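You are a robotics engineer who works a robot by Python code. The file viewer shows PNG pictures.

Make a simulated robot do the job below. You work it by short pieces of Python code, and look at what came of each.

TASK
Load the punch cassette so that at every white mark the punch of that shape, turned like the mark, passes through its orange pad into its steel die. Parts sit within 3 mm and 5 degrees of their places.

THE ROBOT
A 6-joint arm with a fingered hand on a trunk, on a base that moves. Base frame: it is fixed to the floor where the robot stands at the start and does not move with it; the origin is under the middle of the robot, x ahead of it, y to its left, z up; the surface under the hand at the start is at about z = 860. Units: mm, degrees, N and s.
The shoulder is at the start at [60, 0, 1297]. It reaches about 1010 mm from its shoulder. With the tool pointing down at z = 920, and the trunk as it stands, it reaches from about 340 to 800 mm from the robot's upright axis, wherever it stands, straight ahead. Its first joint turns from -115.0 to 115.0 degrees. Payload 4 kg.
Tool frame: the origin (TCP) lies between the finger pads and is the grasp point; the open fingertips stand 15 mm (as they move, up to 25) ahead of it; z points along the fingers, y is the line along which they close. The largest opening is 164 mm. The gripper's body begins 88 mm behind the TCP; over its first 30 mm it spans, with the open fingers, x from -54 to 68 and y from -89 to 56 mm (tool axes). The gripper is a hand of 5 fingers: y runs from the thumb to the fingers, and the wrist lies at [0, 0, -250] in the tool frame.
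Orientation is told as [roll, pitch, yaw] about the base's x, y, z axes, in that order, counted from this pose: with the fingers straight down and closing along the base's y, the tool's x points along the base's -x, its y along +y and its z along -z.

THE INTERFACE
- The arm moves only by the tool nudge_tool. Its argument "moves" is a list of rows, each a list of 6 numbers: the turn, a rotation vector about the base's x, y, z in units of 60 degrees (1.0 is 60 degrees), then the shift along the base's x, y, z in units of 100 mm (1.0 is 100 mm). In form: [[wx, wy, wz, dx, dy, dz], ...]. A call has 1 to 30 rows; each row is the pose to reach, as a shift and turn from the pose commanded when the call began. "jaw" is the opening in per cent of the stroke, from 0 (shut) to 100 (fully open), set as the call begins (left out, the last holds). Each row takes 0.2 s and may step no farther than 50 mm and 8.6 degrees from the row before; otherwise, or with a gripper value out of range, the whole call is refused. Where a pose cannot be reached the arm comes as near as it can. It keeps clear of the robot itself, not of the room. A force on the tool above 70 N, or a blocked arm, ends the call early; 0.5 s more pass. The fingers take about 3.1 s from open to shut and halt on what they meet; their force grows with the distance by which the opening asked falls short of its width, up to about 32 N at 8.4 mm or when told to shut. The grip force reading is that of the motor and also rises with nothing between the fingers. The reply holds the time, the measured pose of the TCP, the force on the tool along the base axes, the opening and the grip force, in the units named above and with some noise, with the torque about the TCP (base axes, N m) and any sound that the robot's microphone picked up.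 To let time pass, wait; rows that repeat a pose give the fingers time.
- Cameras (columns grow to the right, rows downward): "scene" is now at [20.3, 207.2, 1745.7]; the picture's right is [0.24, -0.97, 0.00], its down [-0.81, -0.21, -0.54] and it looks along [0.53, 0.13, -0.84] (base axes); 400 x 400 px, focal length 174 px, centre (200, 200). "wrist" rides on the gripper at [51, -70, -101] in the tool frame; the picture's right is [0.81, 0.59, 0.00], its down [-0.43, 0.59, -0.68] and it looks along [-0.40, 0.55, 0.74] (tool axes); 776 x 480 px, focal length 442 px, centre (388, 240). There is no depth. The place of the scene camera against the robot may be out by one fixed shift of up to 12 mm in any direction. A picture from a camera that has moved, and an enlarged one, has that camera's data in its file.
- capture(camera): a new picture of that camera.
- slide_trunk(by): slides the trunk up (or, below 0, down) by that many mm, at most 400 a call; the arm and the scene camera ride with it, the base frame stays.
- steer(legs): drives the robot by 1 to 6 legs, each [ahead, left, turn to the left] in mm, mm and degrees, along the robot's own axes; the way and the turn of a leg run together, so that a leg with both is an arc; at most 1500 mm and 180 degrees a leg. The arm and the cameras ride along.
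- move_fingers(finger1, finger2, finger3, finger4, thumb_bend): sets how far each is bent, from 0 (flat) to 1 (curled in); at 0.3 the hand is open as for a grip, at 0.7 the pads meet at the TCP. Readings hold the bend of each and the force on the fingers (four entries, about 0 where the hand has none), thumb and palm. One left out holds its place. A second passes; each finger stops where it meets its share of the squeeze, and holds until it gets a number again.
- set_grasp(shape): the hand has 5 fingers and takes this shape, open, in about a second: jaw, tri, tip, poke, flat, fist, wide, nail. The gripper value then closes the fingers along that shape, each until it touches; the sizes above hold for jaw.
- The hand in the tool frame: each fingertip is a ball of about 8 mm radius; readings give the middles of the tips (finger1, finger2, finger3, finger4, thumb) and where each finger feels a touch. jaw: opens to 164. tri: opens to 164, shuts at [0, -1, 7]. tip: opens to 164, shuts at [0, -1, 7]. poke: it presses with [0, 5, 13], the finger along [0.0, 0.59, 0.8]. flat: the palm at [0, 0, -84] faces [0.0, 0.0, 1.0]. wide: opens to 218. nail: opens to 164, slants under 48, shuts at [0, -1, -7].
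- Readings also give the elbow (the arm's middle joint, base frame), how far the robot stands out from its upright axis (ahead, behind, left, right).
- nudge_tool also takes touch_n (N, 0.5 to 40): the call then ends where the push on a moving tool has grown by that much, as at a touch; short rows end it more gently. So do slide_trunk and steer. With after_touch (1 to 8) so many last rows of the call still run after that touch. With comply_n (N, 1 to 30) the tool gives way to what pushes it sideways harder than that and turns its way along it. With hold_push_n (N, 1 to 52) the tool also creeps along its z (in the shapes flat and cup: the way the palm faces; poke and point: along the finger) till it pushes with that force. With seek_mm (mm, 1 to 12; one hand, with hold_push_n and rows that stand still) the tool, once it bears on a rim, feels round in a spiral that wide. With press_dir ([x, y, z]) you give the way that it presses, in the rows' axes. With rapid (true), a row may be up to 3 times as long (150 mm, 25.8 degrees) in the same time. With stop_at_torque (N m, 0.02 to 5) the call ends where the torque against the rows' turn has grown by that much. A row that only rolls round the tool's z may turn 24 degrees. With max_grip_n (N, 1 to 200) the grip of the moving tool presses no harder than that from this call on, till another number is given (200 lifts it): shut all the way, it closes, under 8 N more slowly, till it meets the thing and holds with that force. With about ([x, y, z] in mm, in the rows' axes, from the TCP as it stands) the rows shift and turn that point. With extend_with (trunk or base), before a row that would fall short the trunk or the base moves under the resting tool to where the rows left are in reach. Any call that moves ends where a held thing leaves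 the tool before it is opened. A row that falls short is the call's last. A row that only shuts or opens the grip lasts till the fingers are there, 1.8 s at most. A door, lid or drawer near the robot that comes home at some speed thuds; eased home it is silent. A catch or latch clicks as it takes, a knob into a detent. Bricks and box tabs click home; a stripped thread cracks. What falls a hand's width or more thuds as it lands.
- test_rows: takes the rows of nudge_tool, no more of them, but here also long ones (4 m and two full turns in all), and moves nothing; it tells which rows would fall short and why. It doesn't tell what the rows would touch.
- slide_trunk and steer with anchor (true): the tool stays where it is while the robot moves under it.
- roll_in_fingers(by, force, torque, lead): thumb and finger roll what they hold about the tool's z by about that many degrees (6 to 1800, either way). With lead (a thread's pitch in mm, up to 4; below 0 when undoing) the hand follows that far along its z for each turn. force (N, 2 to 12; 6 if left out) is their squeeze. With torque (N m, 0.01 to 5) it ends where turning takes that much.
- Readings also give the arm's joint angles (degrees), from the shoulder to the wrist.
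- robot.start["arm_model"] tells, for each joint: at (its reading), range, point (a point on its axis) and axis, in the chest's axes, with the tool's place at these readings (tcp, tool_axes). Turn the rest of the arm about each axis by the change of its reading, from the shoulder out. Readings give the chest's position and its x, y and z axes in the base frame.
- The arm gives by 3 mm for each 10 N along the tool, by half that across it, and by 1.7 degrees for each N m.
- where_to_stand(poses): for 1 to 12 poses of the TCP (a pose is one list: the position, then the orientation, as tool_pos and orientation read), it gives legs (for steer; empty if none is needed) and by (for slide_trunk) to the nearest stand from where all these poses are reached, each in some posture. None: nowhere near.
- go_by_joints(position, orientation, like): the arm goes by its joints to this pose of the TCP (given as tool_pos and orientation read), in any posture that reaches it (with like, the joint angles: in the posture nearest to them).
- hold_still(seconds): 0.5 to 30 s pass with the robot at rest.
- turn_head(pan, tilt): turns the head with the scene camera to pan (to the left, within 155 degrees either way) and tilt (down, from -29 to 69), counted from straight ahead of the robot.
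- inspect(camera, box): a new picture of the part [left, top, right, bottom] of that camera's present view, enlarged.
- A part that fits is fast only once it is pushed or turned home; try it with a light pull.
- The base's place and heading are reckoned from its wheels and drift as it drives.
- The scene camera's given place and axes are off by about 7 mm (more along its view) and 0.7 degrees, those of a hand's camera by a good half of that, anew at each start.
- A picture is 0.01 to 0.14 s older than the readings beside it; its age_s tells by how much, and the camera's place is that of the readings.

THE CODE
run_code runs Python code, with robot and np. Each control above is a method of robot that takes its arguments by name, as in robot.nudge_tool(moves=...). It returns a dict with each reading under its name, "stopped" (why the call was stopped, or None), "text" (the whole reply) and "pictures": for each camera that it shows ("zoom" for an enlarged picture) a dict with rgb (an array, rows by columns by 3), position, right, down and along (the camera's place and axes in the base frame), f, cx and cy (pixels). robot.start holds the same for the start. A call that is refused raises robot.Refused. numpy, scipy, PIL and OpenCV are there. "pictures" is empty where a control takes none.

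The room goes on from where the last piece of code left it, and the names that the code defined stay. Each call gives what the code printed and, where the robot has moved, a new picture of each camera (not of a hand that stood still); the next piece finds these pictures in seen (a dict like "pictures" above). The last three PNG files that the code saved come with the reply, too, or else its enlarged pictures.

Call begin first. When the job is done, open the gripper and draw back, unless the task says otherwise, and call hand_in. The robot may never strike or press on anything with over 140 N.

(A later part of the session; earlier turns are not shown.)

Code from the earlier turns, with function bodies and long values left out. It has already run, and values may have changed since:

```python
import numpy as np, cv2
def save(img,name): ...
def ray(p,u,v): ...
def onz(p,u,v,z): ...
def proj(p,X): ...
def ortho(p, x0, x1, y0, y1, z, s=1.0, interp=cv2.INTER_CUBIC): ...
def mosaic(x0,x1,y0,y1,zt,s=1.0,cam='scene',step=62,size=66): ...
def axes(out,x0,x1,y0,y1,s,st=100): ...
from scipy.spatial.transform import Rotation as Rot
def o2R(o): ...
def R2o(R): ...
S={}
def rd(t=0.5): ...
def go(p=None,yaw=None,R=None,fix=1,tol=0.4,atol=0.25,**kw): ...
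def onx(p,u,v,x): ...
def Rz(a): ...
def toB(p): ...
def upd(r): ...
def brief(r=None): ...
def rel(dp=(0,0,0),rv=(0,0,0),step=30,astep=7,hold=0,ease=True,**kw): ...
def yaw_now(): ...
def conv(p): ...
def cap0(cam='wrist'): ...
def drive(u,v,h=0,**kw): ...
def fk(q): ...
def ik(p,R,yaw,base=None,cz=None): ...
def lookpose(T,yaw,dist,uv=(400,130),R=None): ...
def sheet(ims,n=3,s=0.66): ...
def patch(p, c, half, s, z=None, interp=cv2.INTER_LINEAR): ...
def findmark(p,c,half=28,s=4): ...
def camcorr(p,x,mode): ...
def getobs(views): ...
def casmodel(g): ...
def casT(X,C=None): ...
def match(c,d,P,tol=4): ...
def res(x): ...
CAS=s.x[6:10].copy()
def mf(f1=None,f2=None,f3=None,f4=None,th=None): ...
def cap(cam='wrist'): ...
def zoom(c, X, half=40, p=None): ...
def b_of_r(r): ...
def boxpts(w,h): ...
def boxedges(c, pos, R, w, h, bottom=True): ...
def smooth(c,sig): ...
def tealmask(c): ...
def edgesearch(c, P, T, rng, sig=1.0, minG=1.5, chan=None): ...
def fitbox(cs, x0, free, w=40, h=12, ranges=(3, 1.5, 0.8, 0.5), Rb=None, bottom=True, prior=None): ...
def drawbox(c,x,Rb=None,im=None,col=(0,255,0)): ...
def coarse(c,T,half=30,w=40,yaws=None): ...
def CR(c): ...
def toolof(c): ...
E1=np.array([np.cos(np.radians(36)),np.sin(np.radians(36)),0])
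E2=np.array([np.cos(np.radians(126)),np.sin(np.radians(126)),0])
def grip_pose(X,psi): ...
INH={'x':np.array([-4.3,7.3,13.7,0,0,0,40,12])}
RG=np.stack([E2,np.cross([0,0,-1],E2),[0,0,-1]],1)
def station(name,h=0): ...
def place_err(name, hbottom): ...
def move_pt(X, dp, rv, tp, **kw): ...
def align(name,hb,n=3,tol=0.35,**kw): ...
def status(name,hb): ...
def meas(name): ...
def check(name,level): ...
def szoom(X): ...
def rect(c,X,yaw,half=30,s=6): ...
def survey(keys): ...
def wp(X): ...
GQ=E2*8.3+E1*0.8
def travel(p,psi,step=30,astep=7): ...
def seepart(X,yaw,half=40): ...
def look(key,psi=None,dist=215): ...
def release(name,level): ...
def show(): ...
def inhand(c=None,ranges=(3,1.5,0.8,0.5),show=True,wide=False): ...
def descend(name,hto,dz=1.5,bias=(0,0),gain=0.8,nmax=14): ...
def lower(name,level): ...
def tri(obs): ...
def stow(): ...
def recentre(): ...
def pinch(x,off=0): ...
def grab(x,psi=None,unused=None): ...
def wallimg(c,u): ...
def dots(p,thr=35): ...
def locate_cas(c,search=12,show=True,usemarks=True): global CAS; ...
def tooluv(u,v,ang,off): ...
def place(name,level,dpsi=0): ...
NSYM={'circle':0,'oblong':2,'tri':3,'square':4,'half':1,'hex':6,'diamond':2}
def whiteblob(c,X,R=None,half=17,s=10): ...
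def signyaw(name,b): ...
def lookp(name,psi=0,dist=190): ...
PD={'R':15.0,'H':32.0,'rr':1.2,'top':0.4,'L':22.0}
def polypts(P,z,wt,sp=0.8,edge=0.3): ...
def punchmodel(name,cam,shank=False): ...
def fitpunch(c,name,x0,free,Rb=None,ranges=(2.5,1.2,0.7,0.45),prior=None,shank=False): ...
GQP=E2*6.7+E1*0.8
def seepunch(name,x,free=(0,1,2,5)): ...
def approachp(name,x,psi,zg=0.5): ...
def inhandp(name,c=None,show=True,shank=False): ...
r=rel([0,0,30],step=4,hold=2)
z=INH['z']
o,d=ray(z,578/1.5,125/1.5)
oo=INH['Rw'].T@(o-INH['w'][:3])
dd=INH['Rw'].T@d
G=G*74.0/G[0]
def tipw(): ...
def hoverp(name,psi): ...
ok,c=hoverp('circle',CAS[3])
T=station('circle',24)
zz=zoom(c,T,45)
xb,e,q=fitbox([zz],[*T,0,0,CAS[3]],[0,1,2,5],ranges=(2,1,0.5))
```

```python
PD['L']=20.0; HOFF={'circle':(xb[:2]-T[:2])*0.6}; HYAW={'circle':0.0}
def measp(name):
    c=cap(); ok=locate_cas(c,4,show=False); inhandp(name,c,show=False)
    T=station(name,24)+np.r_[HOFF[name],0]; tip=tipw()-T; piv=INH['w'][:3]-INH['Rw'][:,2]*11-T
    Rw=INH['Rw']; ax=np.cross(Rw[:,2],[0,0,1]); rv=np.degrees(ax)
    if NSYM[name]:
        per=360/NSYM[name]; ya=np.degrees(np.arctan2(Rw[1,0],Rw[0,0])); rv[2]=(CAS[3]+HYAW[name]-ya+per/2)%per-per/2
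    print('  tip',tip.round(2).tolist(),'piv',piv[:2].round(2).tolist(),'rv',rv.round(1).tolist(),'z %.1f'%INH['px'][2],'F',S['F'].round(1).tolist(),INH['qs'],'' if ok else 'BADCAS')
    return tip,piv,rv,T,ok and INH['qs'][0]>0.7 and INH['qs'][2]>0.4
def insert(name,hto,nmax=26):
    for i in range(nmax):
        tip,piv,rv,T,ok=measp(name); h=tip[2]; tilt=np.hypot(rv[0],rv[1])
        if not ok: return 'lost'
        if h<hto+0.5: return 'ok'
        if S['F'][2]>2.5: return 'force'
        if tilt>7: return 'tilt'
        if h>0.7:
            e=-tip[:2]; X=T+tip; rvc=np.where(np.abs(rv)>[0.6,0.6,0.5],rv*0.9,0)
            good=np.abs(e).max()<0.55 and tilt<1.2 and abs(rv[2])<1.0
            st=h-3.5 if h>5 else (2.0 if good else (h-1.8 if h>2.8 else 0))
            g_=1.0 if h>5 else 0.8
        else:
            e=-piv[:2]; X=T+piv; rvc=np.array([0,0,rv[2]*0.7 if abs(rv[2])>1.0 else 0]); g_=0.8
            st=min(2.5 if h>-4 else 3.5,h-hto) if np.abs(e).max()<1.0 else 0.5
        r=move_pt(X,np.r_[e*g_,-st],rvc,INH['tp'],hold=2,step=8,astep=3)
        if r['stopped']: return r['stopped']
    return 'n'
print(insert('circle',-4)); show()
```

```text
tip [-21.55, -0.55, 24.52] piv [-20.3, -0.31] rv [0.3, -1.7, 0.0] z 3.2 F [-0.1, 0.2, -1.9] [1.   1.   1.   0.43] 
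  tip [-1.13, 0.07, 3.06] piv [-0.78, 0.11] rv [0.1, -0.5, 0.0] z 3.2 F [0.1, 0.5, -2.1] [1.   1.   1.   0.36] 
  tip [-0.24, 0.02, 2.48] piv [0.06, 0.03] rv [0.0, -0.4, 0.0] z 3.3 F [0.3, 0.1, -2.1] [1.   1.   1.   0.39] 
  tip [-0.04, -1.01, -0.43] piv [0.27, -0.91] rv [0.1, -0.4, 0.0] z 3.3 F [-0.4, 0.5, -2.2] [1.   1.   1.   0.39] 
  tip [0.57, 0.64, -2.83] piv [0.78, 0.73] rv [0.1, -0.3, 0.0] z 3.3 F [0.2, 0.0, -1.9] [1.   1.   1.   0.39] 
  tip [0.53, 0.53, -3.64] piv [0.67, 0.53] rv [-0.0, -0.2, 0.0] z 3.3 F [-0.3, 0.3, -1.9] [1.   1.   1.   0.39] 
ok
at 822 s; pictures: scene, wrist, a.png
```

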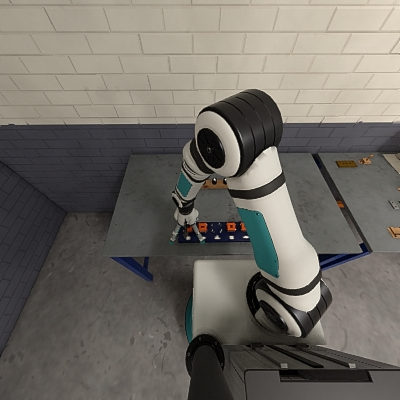

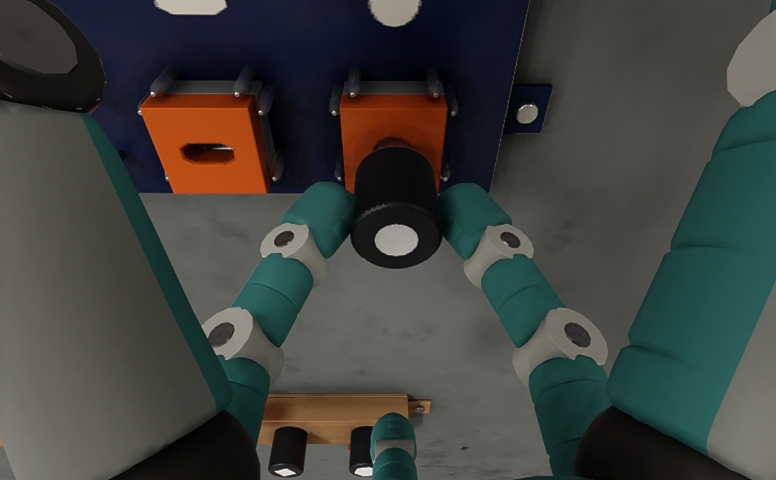

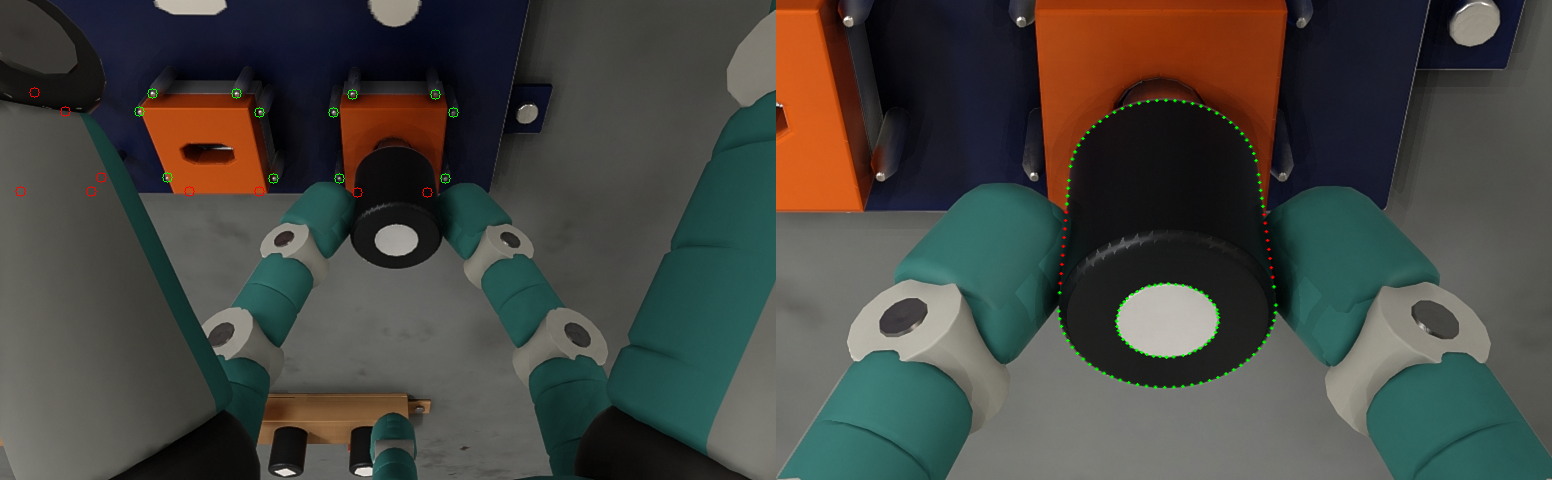

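```python
s_=insert('circle',-18.5); print(s_)
if s_=='ok':
    r=rel([0,0,-5],step=1,ease=False,touch_n=4); print(r['stopped']); rd(); tip=measp('circle')[0]
show()
```

```text
tip [0.56, 0.55, -3.67] piv [0.7, 0.52] rv [-0.0, -0.2, 0.0] z 3.3 F [-0.3, 0.3, -1.9] [1.   1.   1.   0.39] 
  tip [-0.16, 0.59, -6.33] piv [-0.19, 0.61] rv [0.0, 0.0, -0.0] z 3.3 F [-0.3, 0.1, -1.7] [1.   1.   1.   0.43] 
  tip [0.1, -0.53, -9.71] piv [-0.67, -0.62] rv [-0.1, 1.1, 0.0] z 3.4 F [-0.0, 0.1, -2.2] [1.   1.   1.   0.36] 
  tip [0.6, -0.49, -13.78] piv [0.27, -0.75] rv [-0.4, 0.5, 0.0] z 3.4 F [-0.1, 0.3, -1.5] [1.   1.   1.   0.36] 
  tip [0.91, 0.86, -17.27] piv [0.26, 0.85] rv [-0.0, 0.9, 0.0] z 3.4 F [-0.1, 0.1, -2.0] [1.   1.   1.   0.36] 
  tip [0.8, 0.81, -17.22] piv [0.12, 0.78] rv [-0.1, 0.9, 0.0] z 3.4 F [0.1, -0.1, -1.8] [1.   1.   0.97 0.36] 
  tip [0.96, 0.14, -18.98] piv [0.27, -0.18] rv [-0.4, 0.9, 0.0] z 3.4 F [0.1, 0.2, -1.8] [1.   1.   1.   0.36] 
ok
stopped in row 5: the force on the tool changed by as much as was asked; the commanded pose now lies on the row's line, as far along as the tool got
  tip [0.43, -0.37, -21.09] piv [0.21, -0.36] rv [0.0, 0.3, -0.0] z 3.0 F [0.4, 0.7, -0.4] [1.   1.   1.   0.39]
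at 828 s; pictures: scene, wrist, a.png
```

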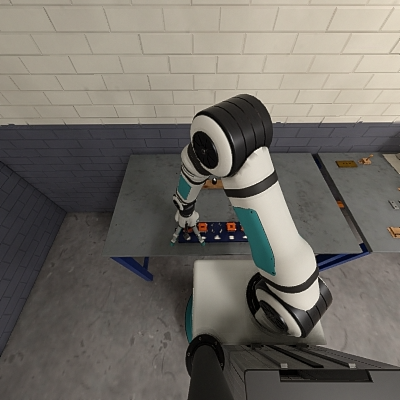

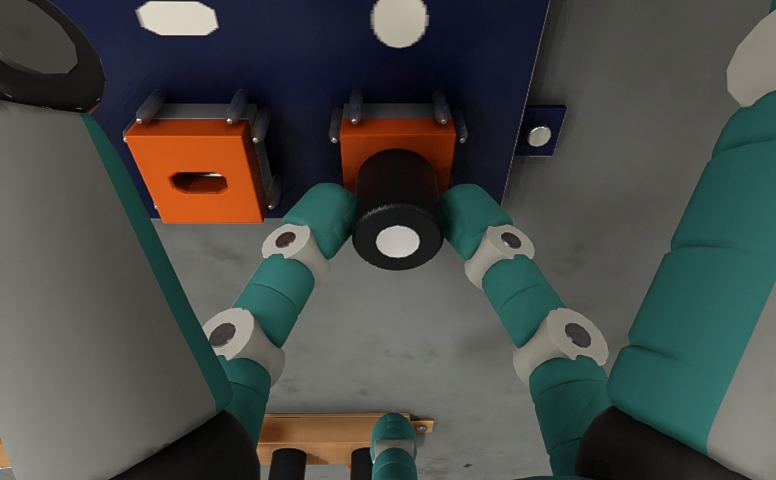

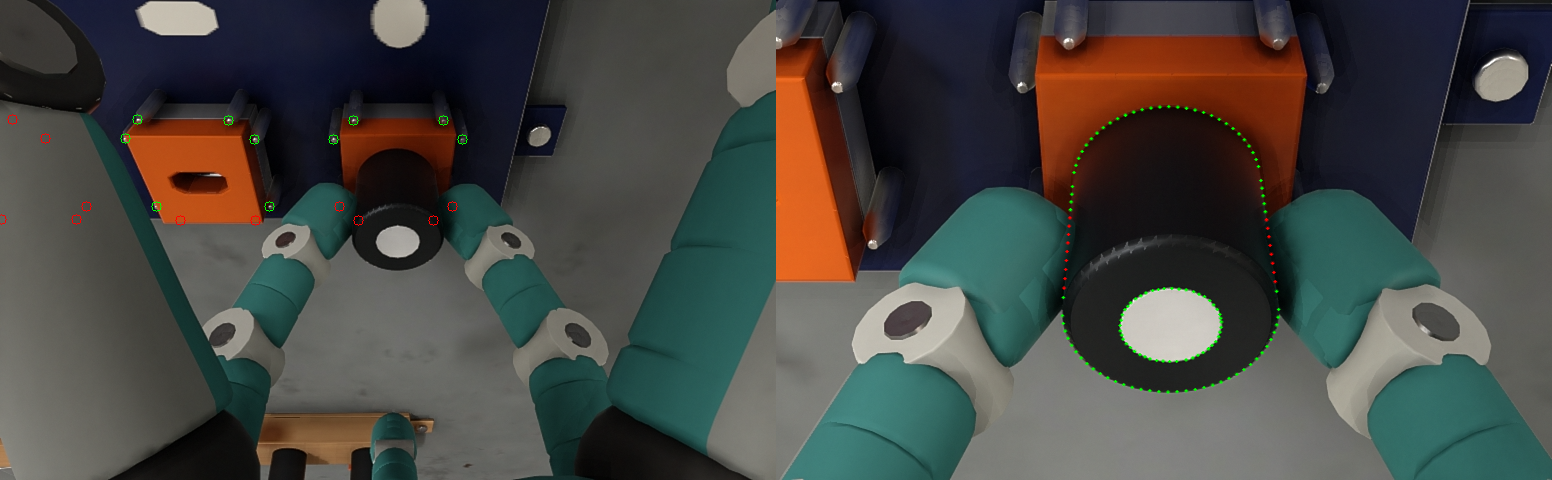

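```python
def checkp(name,psi=None):
    c=cap(); locate_cas(c,5); T=station(name,24+32.8); z=zoom(c,T-[0,0,22],48); b=whiteblob(z,T)
    x,qs=fitpunch(z,name,[*b['c'],0,0,CAS[3]],[0,1,2,3,4,5]); print('punch seat',name,(x[:3]-T).round(2),(x[3:6]-[0,0,CAS[3]]).round(1),qs,'sign yaw %.1f'%signyaw(name,whiteblob(z,x[:3],Rz(CAS[3]))))
def releasep(name):
    mf(f2=0.59,f4=0.59); print(S['r']['finger forces'])
    r=rel([0,0,35],step=8,touch_n=5)
    if r['stopped']: raise RuntimeError(r['stopped'])
    rel([-15,0,0],hold=2); checkp(name)
releasep('circle'); im1=INH['im']
X,a=lookp('diamond',33); save(np.hstack([im1,cv2.resize(INH['rect'],(480,480))]),'a.png')
```

```text
[0.0, 0.1, 0.0, 0.0, 0.1, 0.0]
cas [436.16 -75.94 874.18   2.06] n 14 marks 2 rms 0.25 vote 17.0/0.0 
punch seat circle [ 0.74 -0.31 -1.15] [-0.2  0.2  0. ] [1. 1. 1. 1.] sign yaw 0.0
punch diamond [ 739.  -134.3  914.5] off [-0.1  0.9  0. ] yaw 72.0 area 141.2 [[11.0, 0.0], [-0.2, 6.2], [-10.9, 0.1], [-11.0, -0.2], [0.0, -6.3]]
at 838 s; pictures: scene, wrist, a.png
```

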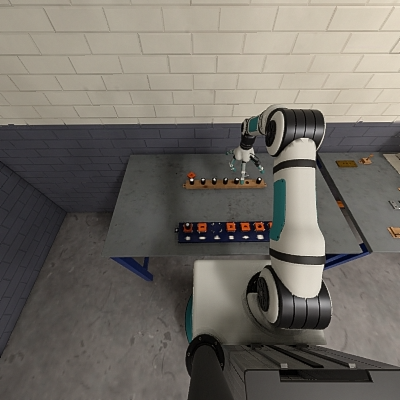

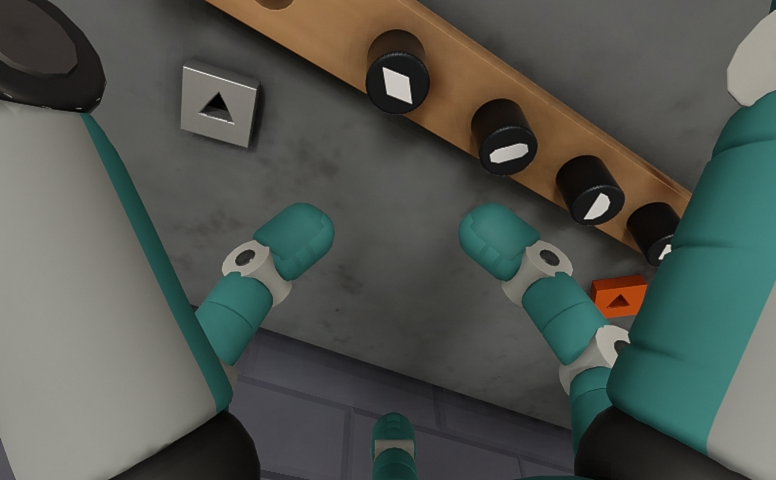

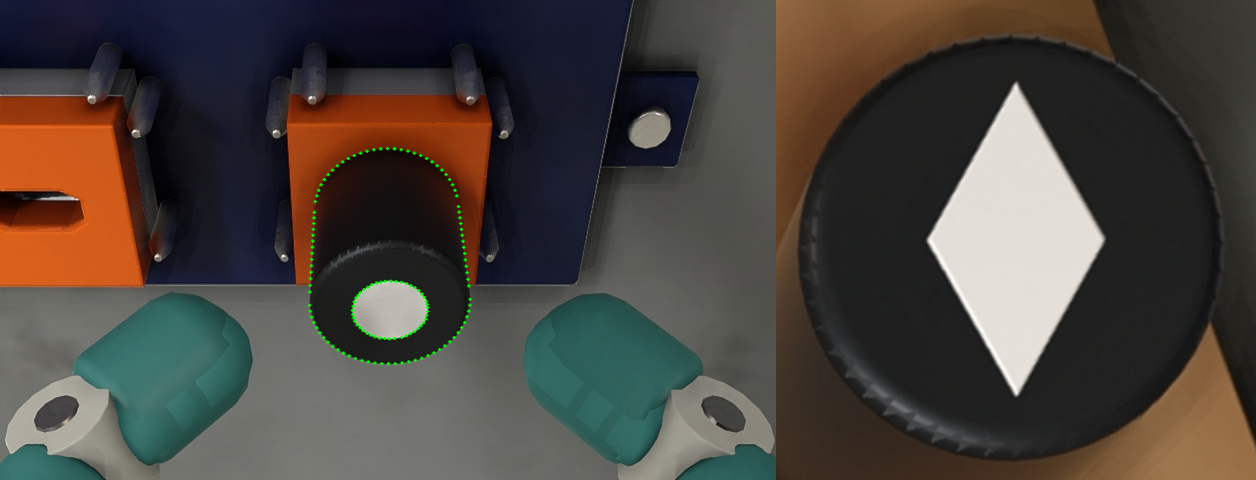

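```python
_inhandp=inhandp
def inhandp(name,c=None,show=True,shank=False):
    c=cap() if c is None else c
    x=_inhandp(name,c,show,shank); INH['w'][:3]=c['position']+(INH['w'][:3]-c['position'])*0.993
    return x
def grabp(name,X,a,psi):
    R=o2R([0,0,psi-54]); p=X-R@(GQP+[0,0,60]); go(p,yaw=psi-54,fix=0,step=15,hold=2)
    x=approachp(name,np.array([*X,0,0,a]),psi)
    mf(f2=0.70,f4=0.70); rd(0.6); print('light',S['r']['finger forces'],S['F'].round(1),S['r']['bend'])
    r=rel([0,0,10],step=2,ease=False,hold=2)
    mf(f2=0.82,f4=0.82); rd(0.6)
    INH['px']=np.array([*(E2*5.5+E1+[0,0,3]),0,0,x[5]-psi]); inhandp(name); INH['px'][5]=INH['px'][5]; print(S['r'].get('touch'))
    ff=S['r']['finger forces']
    if INH['qs'][0]<0.7 or min(ff[1],ff[3])<5 or INH['px'][2]>7: raise RuntimeError('bad hold')
    r=rel([0,0,30],step=4,hold=2,touch_n=6)
    if r['stopped']: raise RuntimeError(r['stopped'])
    inhandp(name)
grabp('diamond',X,a,38); save(INH['im'],'a.png')
```

```text
pre e1 -0.05 e2 7.03 z -0.13 [0.0, 0.1, 0.0, 0.0, 0.0, 0.0] 3 [1.   1.   1.   0.93] [-0.01, -0.01, -0.03, -0.01] [ 738.4 -133.6  915.6    0.     0.    71.7]
light [0.0, 6.3, 0.0, 6.2, 0.0, 0.1] [0.2 0.2 4.8] [0.0, 0.61, 0.0, 0.61, 0.0]
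punch in hand e1 0.33 e2 5.37 z 3.14 [0.5, 0.7, 34.7] [1.   0.89 1.   0.29] [-0.02, 0.02, -0.01, 0.14] ff [0.1, 6.9, 0.0, 6.7, 0.1, 0.0] F [-0.2  0.3 -1.8]
[None, [9.5, 10.7, 11.6], None, [-15.0, -5.3, 11.6], None]
punch in hand e1 0.32 e2 5.43 z 3.09 [0.6, 1.1, 34.9] [1.   0.89 1.   0.36] [-0.01, 0.01, -0.0, 0.03] ff [0.0, 6.8, 0.0, 6.7, 0.1, 0.0] F [-0.  -0.1 -2.2]
at 852 s; pictures: scene, wrist, a.png
```

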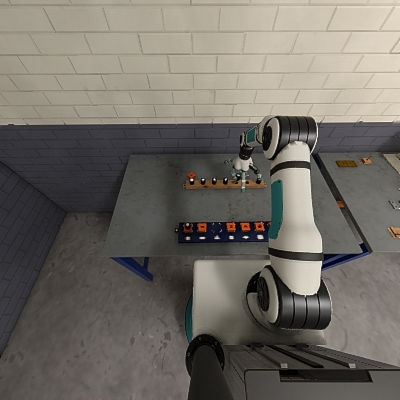

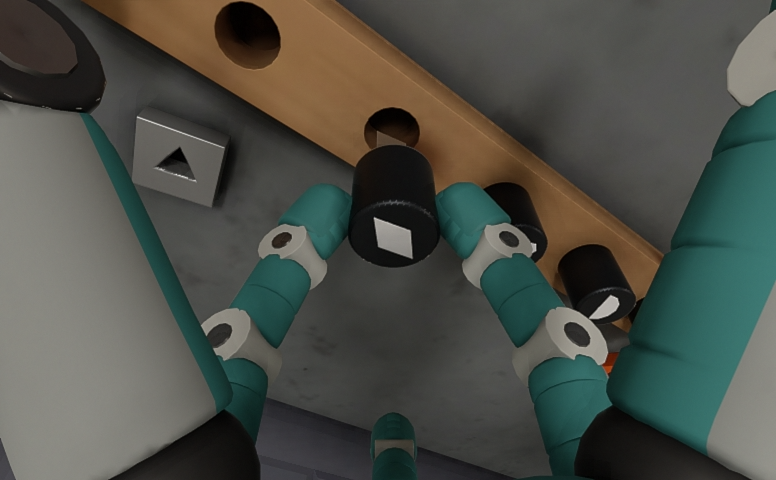

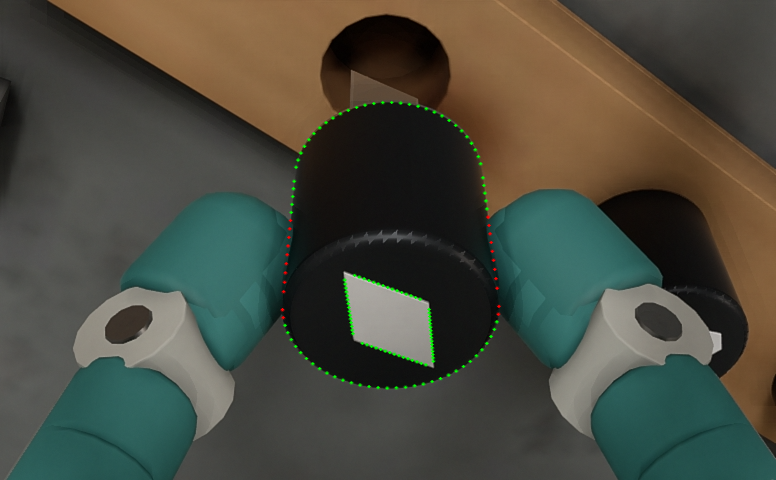

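```python
def putp(name,psi=None):
    psi=CAS[3]-INH['px'][5] if psi is None else psi
    ok,c=hoverp(name,psi)
    if not ok or INH['qs'][0]<0.7: show(); raise RuntimeError('lost')
    T=station(name,24); zz=zoom(c,T,45); xb,e,q=fitbox([zz],[*T,0,0,CAS[3]],[0,1,5],ranges=(2,1,0.5)); print('pad',(xb[:3]-T).round(2),round(xb[5]-CAS[3],2),round(q,2))
    HOFF[name]=np.clip(xb[:2]-T[:2],-0.6,0.6)*0.6; HYAW[name]=float(np.clip(xb[5]-CAS[3],-1,1))*0.6
    s_=insert(name,-4); print(s_); return s_
def finishp(name):
    s_=insert(name,-17.5); print(s_)
    if s_!='ok': show(); raise RuntimeError(s_)
    r=rel([0,0,-6],step=1,ease=False,touch_n=4); print(r['stopped']); rd(); tip=measp(name)[0]
    if tip[2]>-19: show(); raise RuntimeError('not down')
    releasep(name)
s_=putp('diamond'); show()
```

```text
cas [434.97 -75.96 874.42   2.15] n 9 marks 1 rms 0.20 vote 13.2/3.9 
punch in hand e1 0.21 e2 5.66 z 3.15 [1.6, 2.1, 35.1] [1.   1.   1.   0.43] [-0.01, 0.02, -0.01, -0.05] ff [0.1, 6.8, 0.1, 6.9, 0.0, 0.0] F [ 0.1 -0.  -1.5]
pad [ 0.72 -0.04  0.  ] 0.03 0.83
  tip [-17.32, 12.21, 26.81] piv [-15.78, 11.03] rv [-1.6, -2.1, 0.3] z 3.1 F [0.1, -0.0, -1.5] [1.   0.97 1.   0.43] 
  tip [-1.15, 0.93, 3.58] piv [-0.96, 0.72] rv [-0.3, -0.3, 0.3] z 3.2 F [0.3, 0.2, -1.8] [1.   0.97 1.   0.46] 
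  tip [0.48, -1.19, 1.6] piv [0.72, -1.37] rv [-0.2, -0.3, 0.3] z 3.2 F [0.0, -0.3, -2.2] [1.   0.97 1.   0.43] 
  tip [0.02, 0.2, 1.19] piv [0.26, 0.09] rv [-0.2, -0.3, 0.3] z 3.2 F [-0.2, 0.1, -2.0] [1.   0.97 1.   0.46] 
  tip [-0.36, 0.4, -0.48] piv [-0.13, 0.17] rv [-0.3, -0.3, 0.3] z 3.3 F [0.2, 0.4, -2.0] [1.   0.97 1.   0.43] 
  tip [-1.0, 0.07, -3.09] piv [-0.88, -0.2] rv [-0.4, -0.2, 0.3] z 3.3 F [0.2, 0.1, -1.8] [1.   0.97 1.   0.39] 
  tip [0.27, 0.12, -3.42] piv [0.64, -0.1] rv [-0.3, -0.5, 0.3] z 3.3 F [-0.1, -0.2, -2.4] [1.   0.97 1.   0.36] 
  tip [0.41, 0.11, -4.17] piv [0.61, -0.04] rv [-0.2, -0.3, 0.2] z 3.3 F [-0.1, 0.1, -2.1] [1.   1.   1.   0.39] 
ok
at 866 s; pictures: scene, wrist, a.png
```

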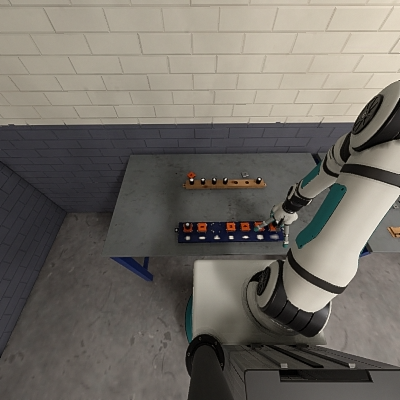

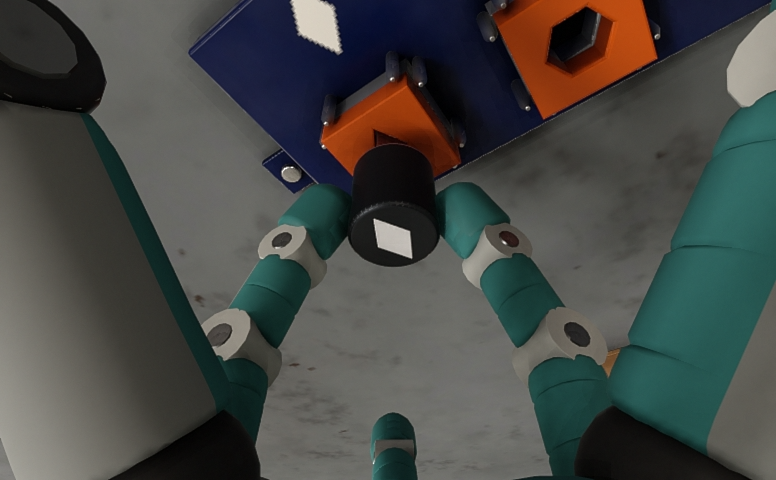

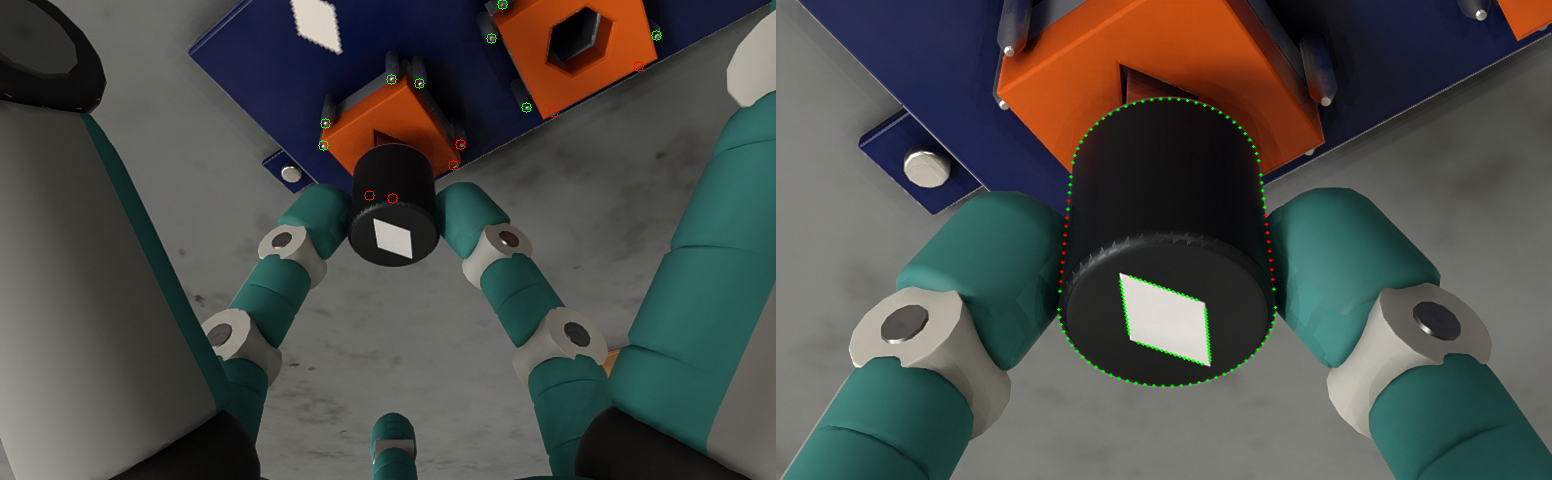

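```python
finishp('diamond'); im1=INH['im']
X,a=lookp('hex',10); save(np.hstack([im1,cv2.resize(INH['rect'],(480,480))]),'a.png')
```

```text
tip [0.42, 0.11, -4.19] piv [0.62, -0.03] rv [-0.2, -0.3, 0.2] z 3.4 F [-0.1, 0.1, -2.1] [1.   0.97 1.   0.46] 
  tip [0.6, 0.11, -7.44] piv [0.79, -0.09] rv [-0.3, -0.3, 0.2] z 3.4 F [0.0, -0.6, -2.2] [1.   1.   1.   0.43] 
  tip [-0.53, 0.09, -10.84] piv [-0.41, -0.15] rv [-0.3, -0.2, 0.1] z 3.4 F [-0.2, -0.0, -2.2] [1.   1.   0.97 0.46] 
  tip [0.24, 0.37, -13.92] piv [0.31, 0.04] rv [-0.5, -0.1, 0.2] z 3.4 F [-0.1, -0.1, -2.0] [1.   1.   1.   0.46] 
  tip [-0.04, 0.36, -17.53] piv [0.09, 0.15] rv [-0.3, -0.2, 0.2] z 3.4 F [-0.0, 0.4, -2.2] [1.   1.   1.   0.46] 
ok
stopped in row 6: the force on the tool changed by as much as was asked; the commanded pose now lies on the row's line, as far along as the tool got
  tip [-0.75, 0.62, -19.59] piv [-0.69, 0.56] rv [-0.1, -0.1, 0.3] z 3.0 F [0.1, 0.0, -1.2] [1.   1.   1.   0.43] 
[0.0, 0.0, 0.1, 0.0, 0.1, 0.1]
cas [435.98 -76.19 873.19   2.26] n 9 marks 1 rms 0.25 vote 12.7/2.3 
punch seat diamond [ 0.72  0.28 -0.23] [-0.2  0.4 -0.7] [1.   1.   1.   0.93] sign yaw -0.9
punch hex [729.8 137.8 914.5] off [ 0.7 -0.9  0. ] yaw 17.2 area 291.7 [[9.2, 5.3], [0.2, 10.5], [-9.1, 5.3], [-9.0, -5.3], [-0.0, -10.5], [9.2, -5.2]]
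at 881 s; pictures: scene, wrist, a.png
```

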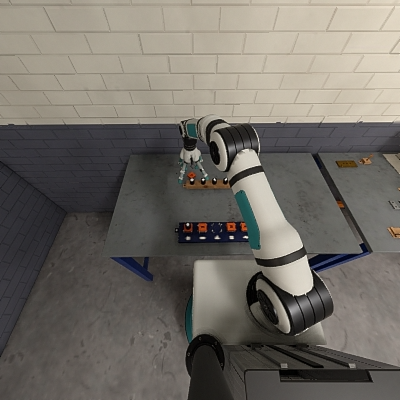

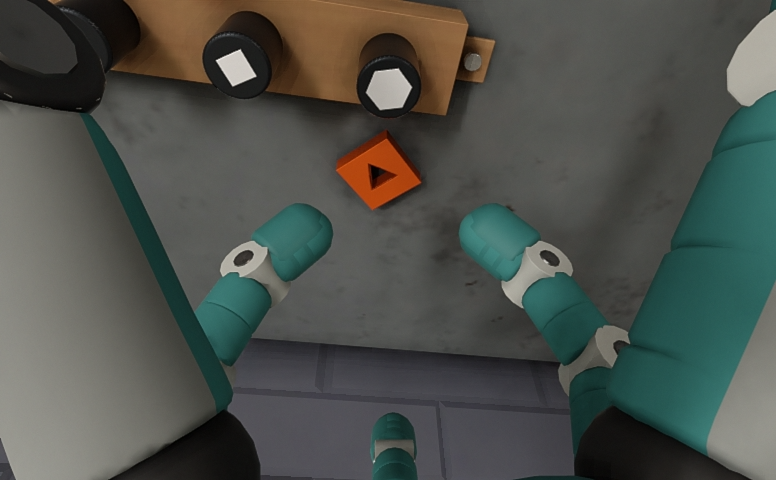

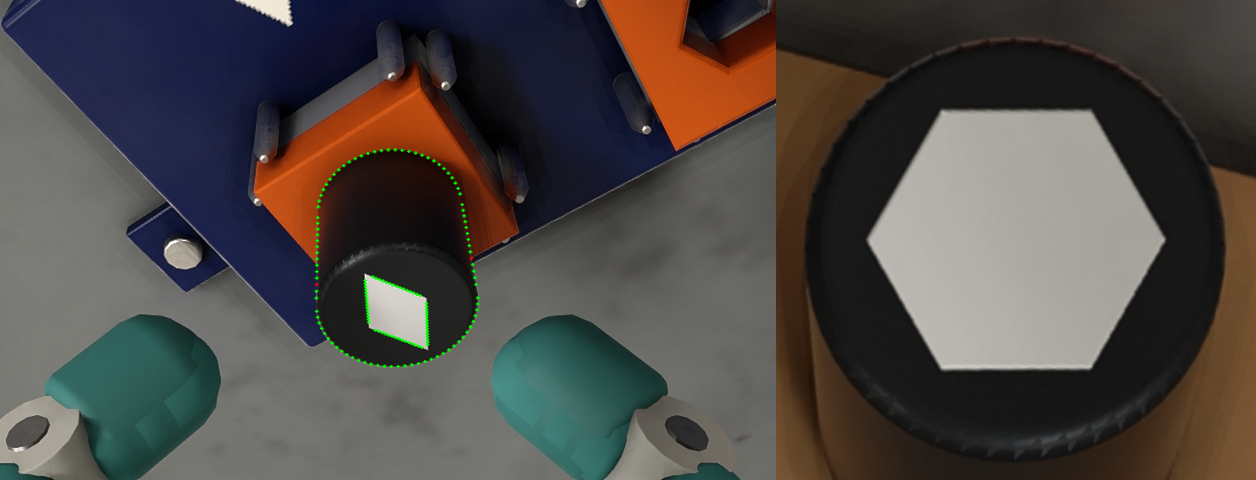

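```python
grabp('hex',X,a,15); s_=putp('hex'); show()
```

```text
pre e1 1.25 e2 6.61 z 0.18 [0.0, 0.1, 0.0, 0.1, 0.0, 0.0] 2 [1.   1.   0.97 0.96] [-0.03, 0.06, -0.0, -0.07] [729.  135.9 916.2   0.    0.   17.3]
light [0.0, 5.7, 0.0, 6.2, 0.0, 0.1] [-0.9 -0.7  4.2] [0.0, 0.61, 0.0, 0.61, 0.0]
punch in hand e1 0.32 e2 6.73 z 2.70 [0.9, 0.9, 3.2] [1.   1.   1.   0.39] [-0.02, 0.04, 0.01, 0.02] ff [0.1, 6.1, 0.0, 6.3, 0.0, 0.0] F [ 0.2 -0.1 -1.4]
[None, [7.8, 11.8, 11.7], None, [-16.2, -4.7, 12.1], None]
punch in hand e1 0.33 e2 6.70 z 2.60 [0.9, 1.1, 3.2] [1.   1.   1.   0.36] [-0.01, 0.03, -0.0, 0.02] ff [0.0, 6.3, 0.1, 6.4, 0.0, 0.0] F [ 0.1 -0.  -2.2]
cas [434.3  -75.86 871.22   2.15] n 18 marks 2 rms 0.34 vote 17.7/4.9 
punch in hand e1 0.38 e2 7.60 z 2.95 [1.0, 2.7, 3.3] [1.   1.   1.   0.32] [-0.01, 0.04, -0.0, 0.01] ff [0.0, 5.9, 0.1, 6.1, 0.0, 0.0] F [ 0.2  0.1 -2. ]
pad [0.57 0.56 0.  ] -0.0 0.82
  tip [-20.88, -1.04, 25.25] piv [-18.83, -1.82] rv [-1.1, -2.8, -0.1] z 2.9 F [0.2, 0.1, -2.0] [1.   1.   1.   0.29] 
  tip [-0.06, 1.03, 2.75] piv [0.47, 0.8] rv [-0.3, -0.7, -0.1] z 3.0 F [-0.2, 0.2, -2.6] [1.   1.   1.   0.39] 
  tip [-0.8, -0.21, 2.7] piv [-0.54, -0.45] rv [-0.3, -0.4, -0.1] z 3.0 F [0.1, -0.2, -2.2] [1.   1.   1.   0.36] 
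  tip [0.16, 0.29, 2.29] piv [0.28, 0.16] rv [-0.2, -0.2, -0.1] z 3.0 F [0.3, 0.2, -2.3] [1.   1.   1.   0.32] 
  tip [-0.32, -1.32, 0.45] piv [-0.22, -1.51] rv [-0.3, -0.1, -0.0] z 3.0 F [0.2, -0.3, -2.2] [1.   1.   1.   0.32] 
  tip [-0.46, 0.18, 0.04] piv [-0.24, -0.05] rv [-0.3, -0.3, -0.1] z 3.1 F [0.3, -0.1, -2.1] [1.   1.   1.   0.36] 
  tip [-0.41, -0.22, -2.27] piv [-0.33, -0.44] rv [-0.3, -0.1, -0.1] z 3.1 F [0.3, 0.4, -1.8] [1.   1.   1.   0.32] 
  tip [-0.24, 0.26, -4.23] piv [-0.07, -0.0] rv [-0.4, -0.2, -0.1] z 3.1 F [0.0, 0.0, -2.4] [1.   1.   1.   0.36] 
ok
at 908 s; pictures: scene, wrist, a.png
```

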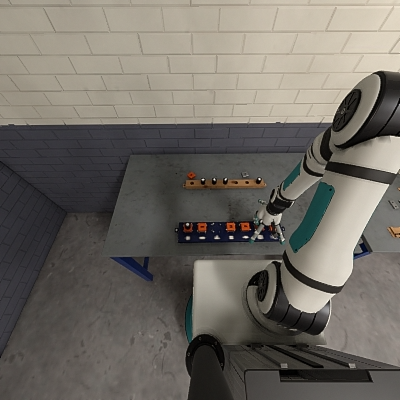

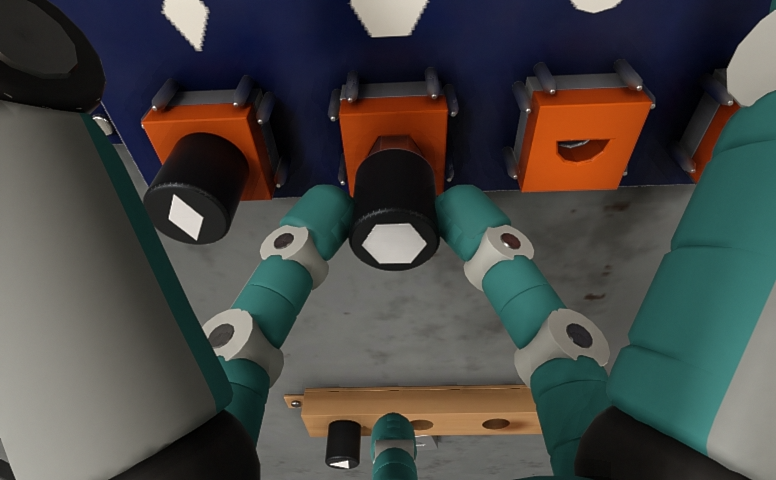

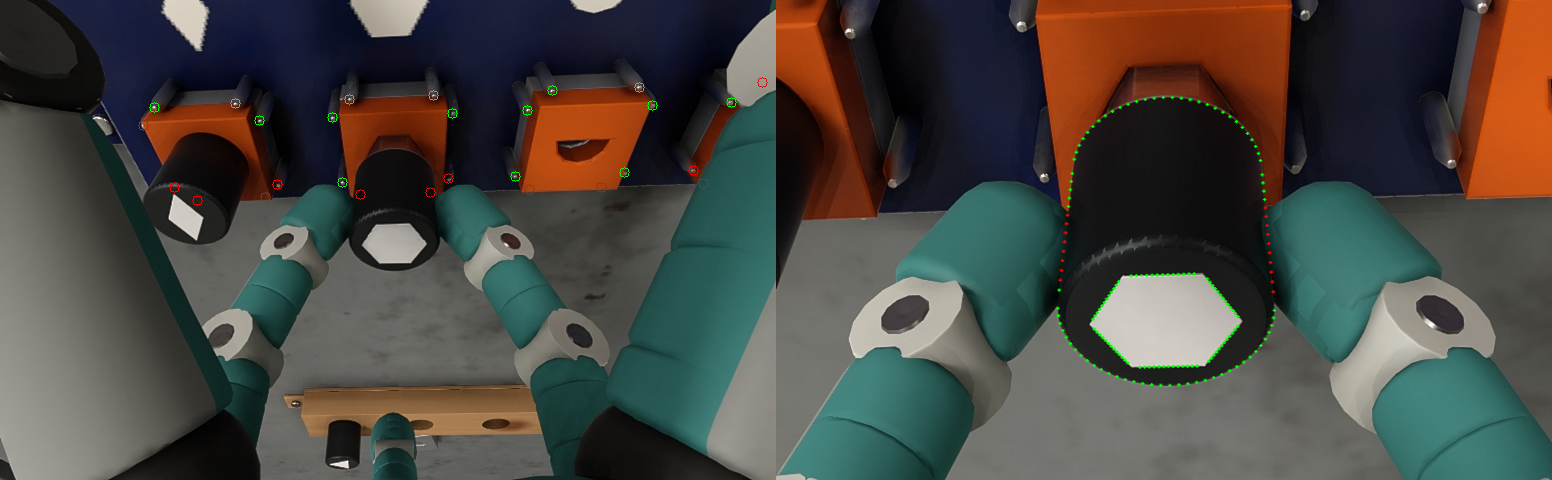

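```python
finishp('hex'); im1=INH['im']
stow(); mf(f2=0.565,f4=0.565); drive(125,-230); print(S['base'])
x=look('die_tri'); print(brief())
save(np.hstack([im1,INH['rect']]),'a.png')
```

```text
tip [-0.24, 0.26, -4.23] piv [-0.07, -0.01] rv [-0.4, -0.2, -0.1] z 3.1 F [0.0, 0.0, -2.4] [1.   1.   1.   0.39] 
  tip [-0.43, 0.6, -7.45] piv [-0.31, 0.41] rv [-0.3, -0.2, -0.0] z 3.1 F [-0.3, 0.4, -2.1] [1.   1.   1.   0.32] 
  tip [0.26, 0.76, -9.91] piv [0.72, 0.59] rv [-0.2, -0.6, -0.0] z 3.2 F [-0.0, 0.2, -2.4] [1.   1.   1.   0.32] 
  tip [-0.08, -0.28, -13.85] piv [-0.28, -0.45] rv [-0.2, 0.3, -0.0] z 3.2 F [-0.0, 0.3, -2.5] [1.   1.   1.   0.32] 
  tip [0.1, -0.21, -17.8] piv [0.12, -0.15] rv [0.1, -0.0, -0.1] z 3.2 F [0.3, -0.4, -2.1] [1.   1.   1.   0.29] 
ok
stopped in row 5: the force on the tool changed by as much as was asked; the commanded pose now lies on the row's line, as far along as the tool got
  tip [0.2, -0.58, -19.68] piv [0.03, -0.36] rv [0.3, 0.2, 0.2] z 2.6 F [-0.3, -0.1, -0.5] [1.   1.   1.   0.29] 
[0.1, 0.0, 0.0, 0.0, 0.0, 0.0]
cas [434.7  -75.12 873.44   2.19] n 18 marks 0 rms 0.30 vote 18.9/1.1 
punch seat hex [ 0.69  0.07 -0.07] [-0.3 -0.2 -0.3] [1. 1. 1. 1.] sign yaw -0.1
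[ 119.82323431 -234.55701337    0.4       ]
look die_tri [ 822.8 -202.7  867.5 -165.4] off [ 0.5 -0.2] score 180 q 0.88
t=931 p=[826.8, -196.5, 958.5] o=[-0.3, 0.1, 138.0] F=[-0.1, 0.2, 0.2] M=[-0.03, -0.04, 0.02] open=124.1 grip=0.1 q=[-2.9, 57.1, 0.0, 75.6, 0.2, 46.9, 134.9] stop=None
at 931 s; pictures: scene, wrist, a.png
```

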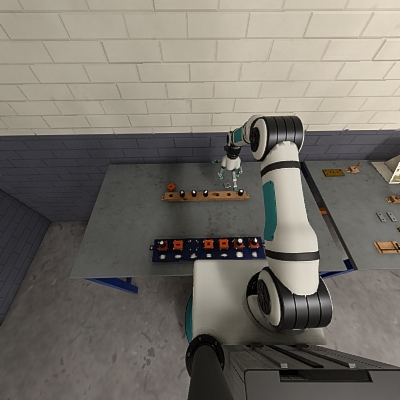

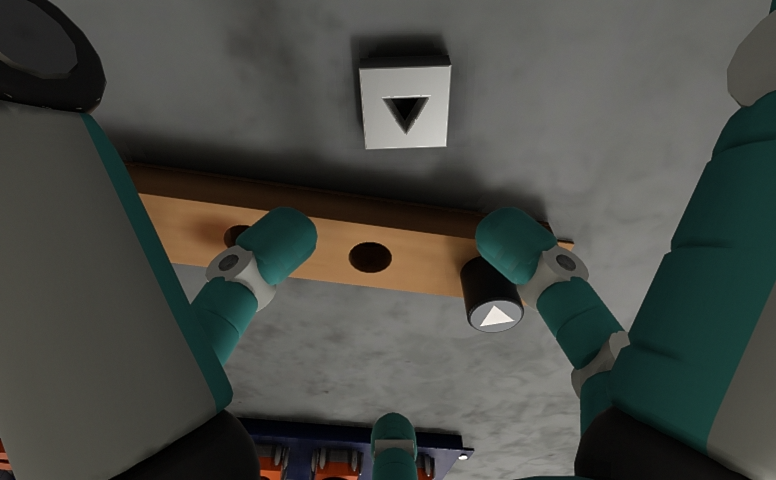

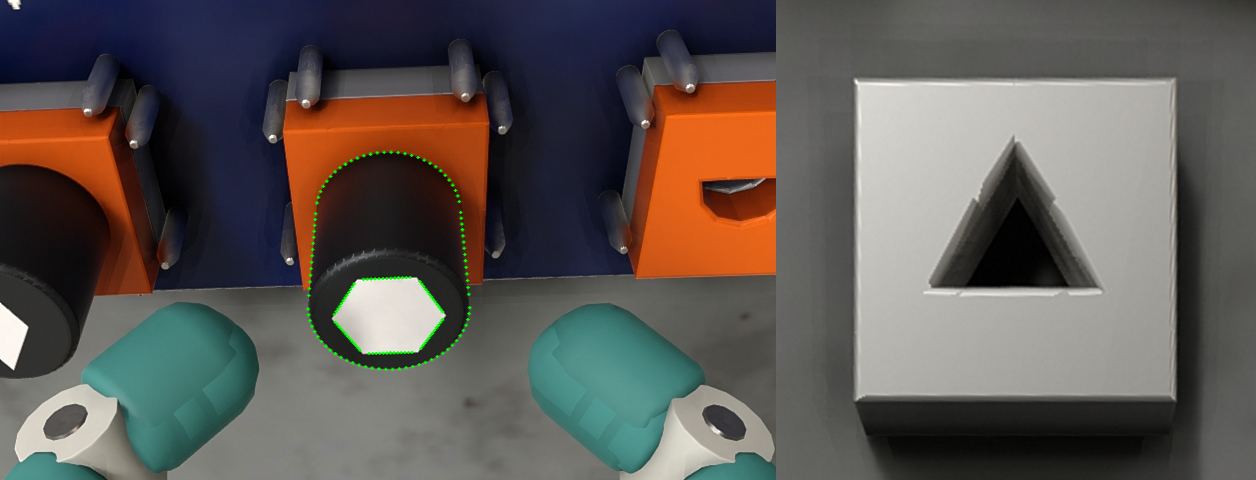

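```python
def Rgrip(psi,tilt=0):
    a=Rz(psi)@[0,-1,0]; return Rot.from_rotvec(a*tilt,degrees=True).as_matrix()@o2R([0,0,psi-54])
def pinch(x,tilt=0):
    for it in range(7):
        x,q,c=seepart(x[:3],x[5]); tp,tR=toolof(c); L=tR.T@(x[:3]-tp)
        if q<0.5: raise RuntimeError('lost part')
        Rt=Rgrip(x[5],tilt); rv=Rot.from_matrix(Rt@tR.T).as_rotvec(degrees=True)
        zt=14 if L[2]>20 else 7.8
        d=x[:3]-Rt@(GQ+[0,0,zt])-tp; e=L-GQ; ff=S['r']['finger forces']
        if abs(e@E2)<0.7 and abs(e@E1)<1.2 and 7.0<L[2]<8.6 and abs(rv[2])<0.7 and max(ff)<0.4: break
        if it==6: break
        r=rel(d,rv,step=8,hold=2,touch_n=4)
        if r['stopped']: raise RuntimeError(r['stopped'])
    print('pre e1 %.2f e2 %.2f z %.2f'%(L@E1,L@E2,L[2]),ff,it)
    mf(f2=0.66,f4=0.66); rd(0.5); print('light',S['r']['finger forces'],S['F'].round(1),S['r']['bend'])
    if S['F'][2]<6: rel([0,0,-4],step=1,ease=False,touch_n=max(2,9-S['F'][2]))
    mf(f2=0.8,f4=0.8); rd(0.5); print('shut',S['r']['finger forces'],S['F'].round(1),S['r']['bend'])
    r=rel([0,0,15],step=2,ease=False,hold=2)
    if r['stopped']: print(r['stopped'])
    INH['x']=np.array([*(E2*5.5+E1*1+[0,0,14]),0,tilt,0,40,12]); inhand(ranges=(4,2,1,0.5),wide=True); print(S['r']['fingertips'][1],S['r']['fingertips'][3],S['r'].get('touch'))
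    ff=S['r']['finger forces']
    if INH['q']<0.5 or INH['x'][2]>16.5 or min(ff[1],ff[3])<4.5: raise RuntimeError('bad hold')
def grabt(x,tilt):
    R=Rgrip(x[5],tilt); p=x[:3]-R@GQ+[0,0,42]
    go([p[0],p[1],S['p'][2]],R=R,fix=0,step=20,astep=4)
    r=go(p,R=R,fix=0,step=15,hold=2,touch_n=5)
    if r['stopped']: raise RuntimeError(r['stopped'])
    pinch(x,tilt)
grabt(x,6.5); save(INH['im'],'a.png')
```

```text
Traceback (most recent call last):
  File "code80", line 30, in <module>
    grabt(x,6.5); save(INH['im'],'a.png')
    ~~~~~^^^^^^^
  File "code80", line 29, in grabt
    pinch(x,tilt)
    ~~~~~^^^^^^^^
  File "code80", line 14, in pinch
    if r['stopped']: raise RuntimeError(r['stopped'])
                     ^^^^^^^^^^^^^^^^^^^^^^^^^^^^^^^^
RuntimeError: stopped in row 3: the force on the tool changed by as much as was asked; the commanded pose now lies on the row's line, as far along as the tool got
at 938 s; pictures: scene, wrist, 1665_zoom.png, 1668_zoom.png
```

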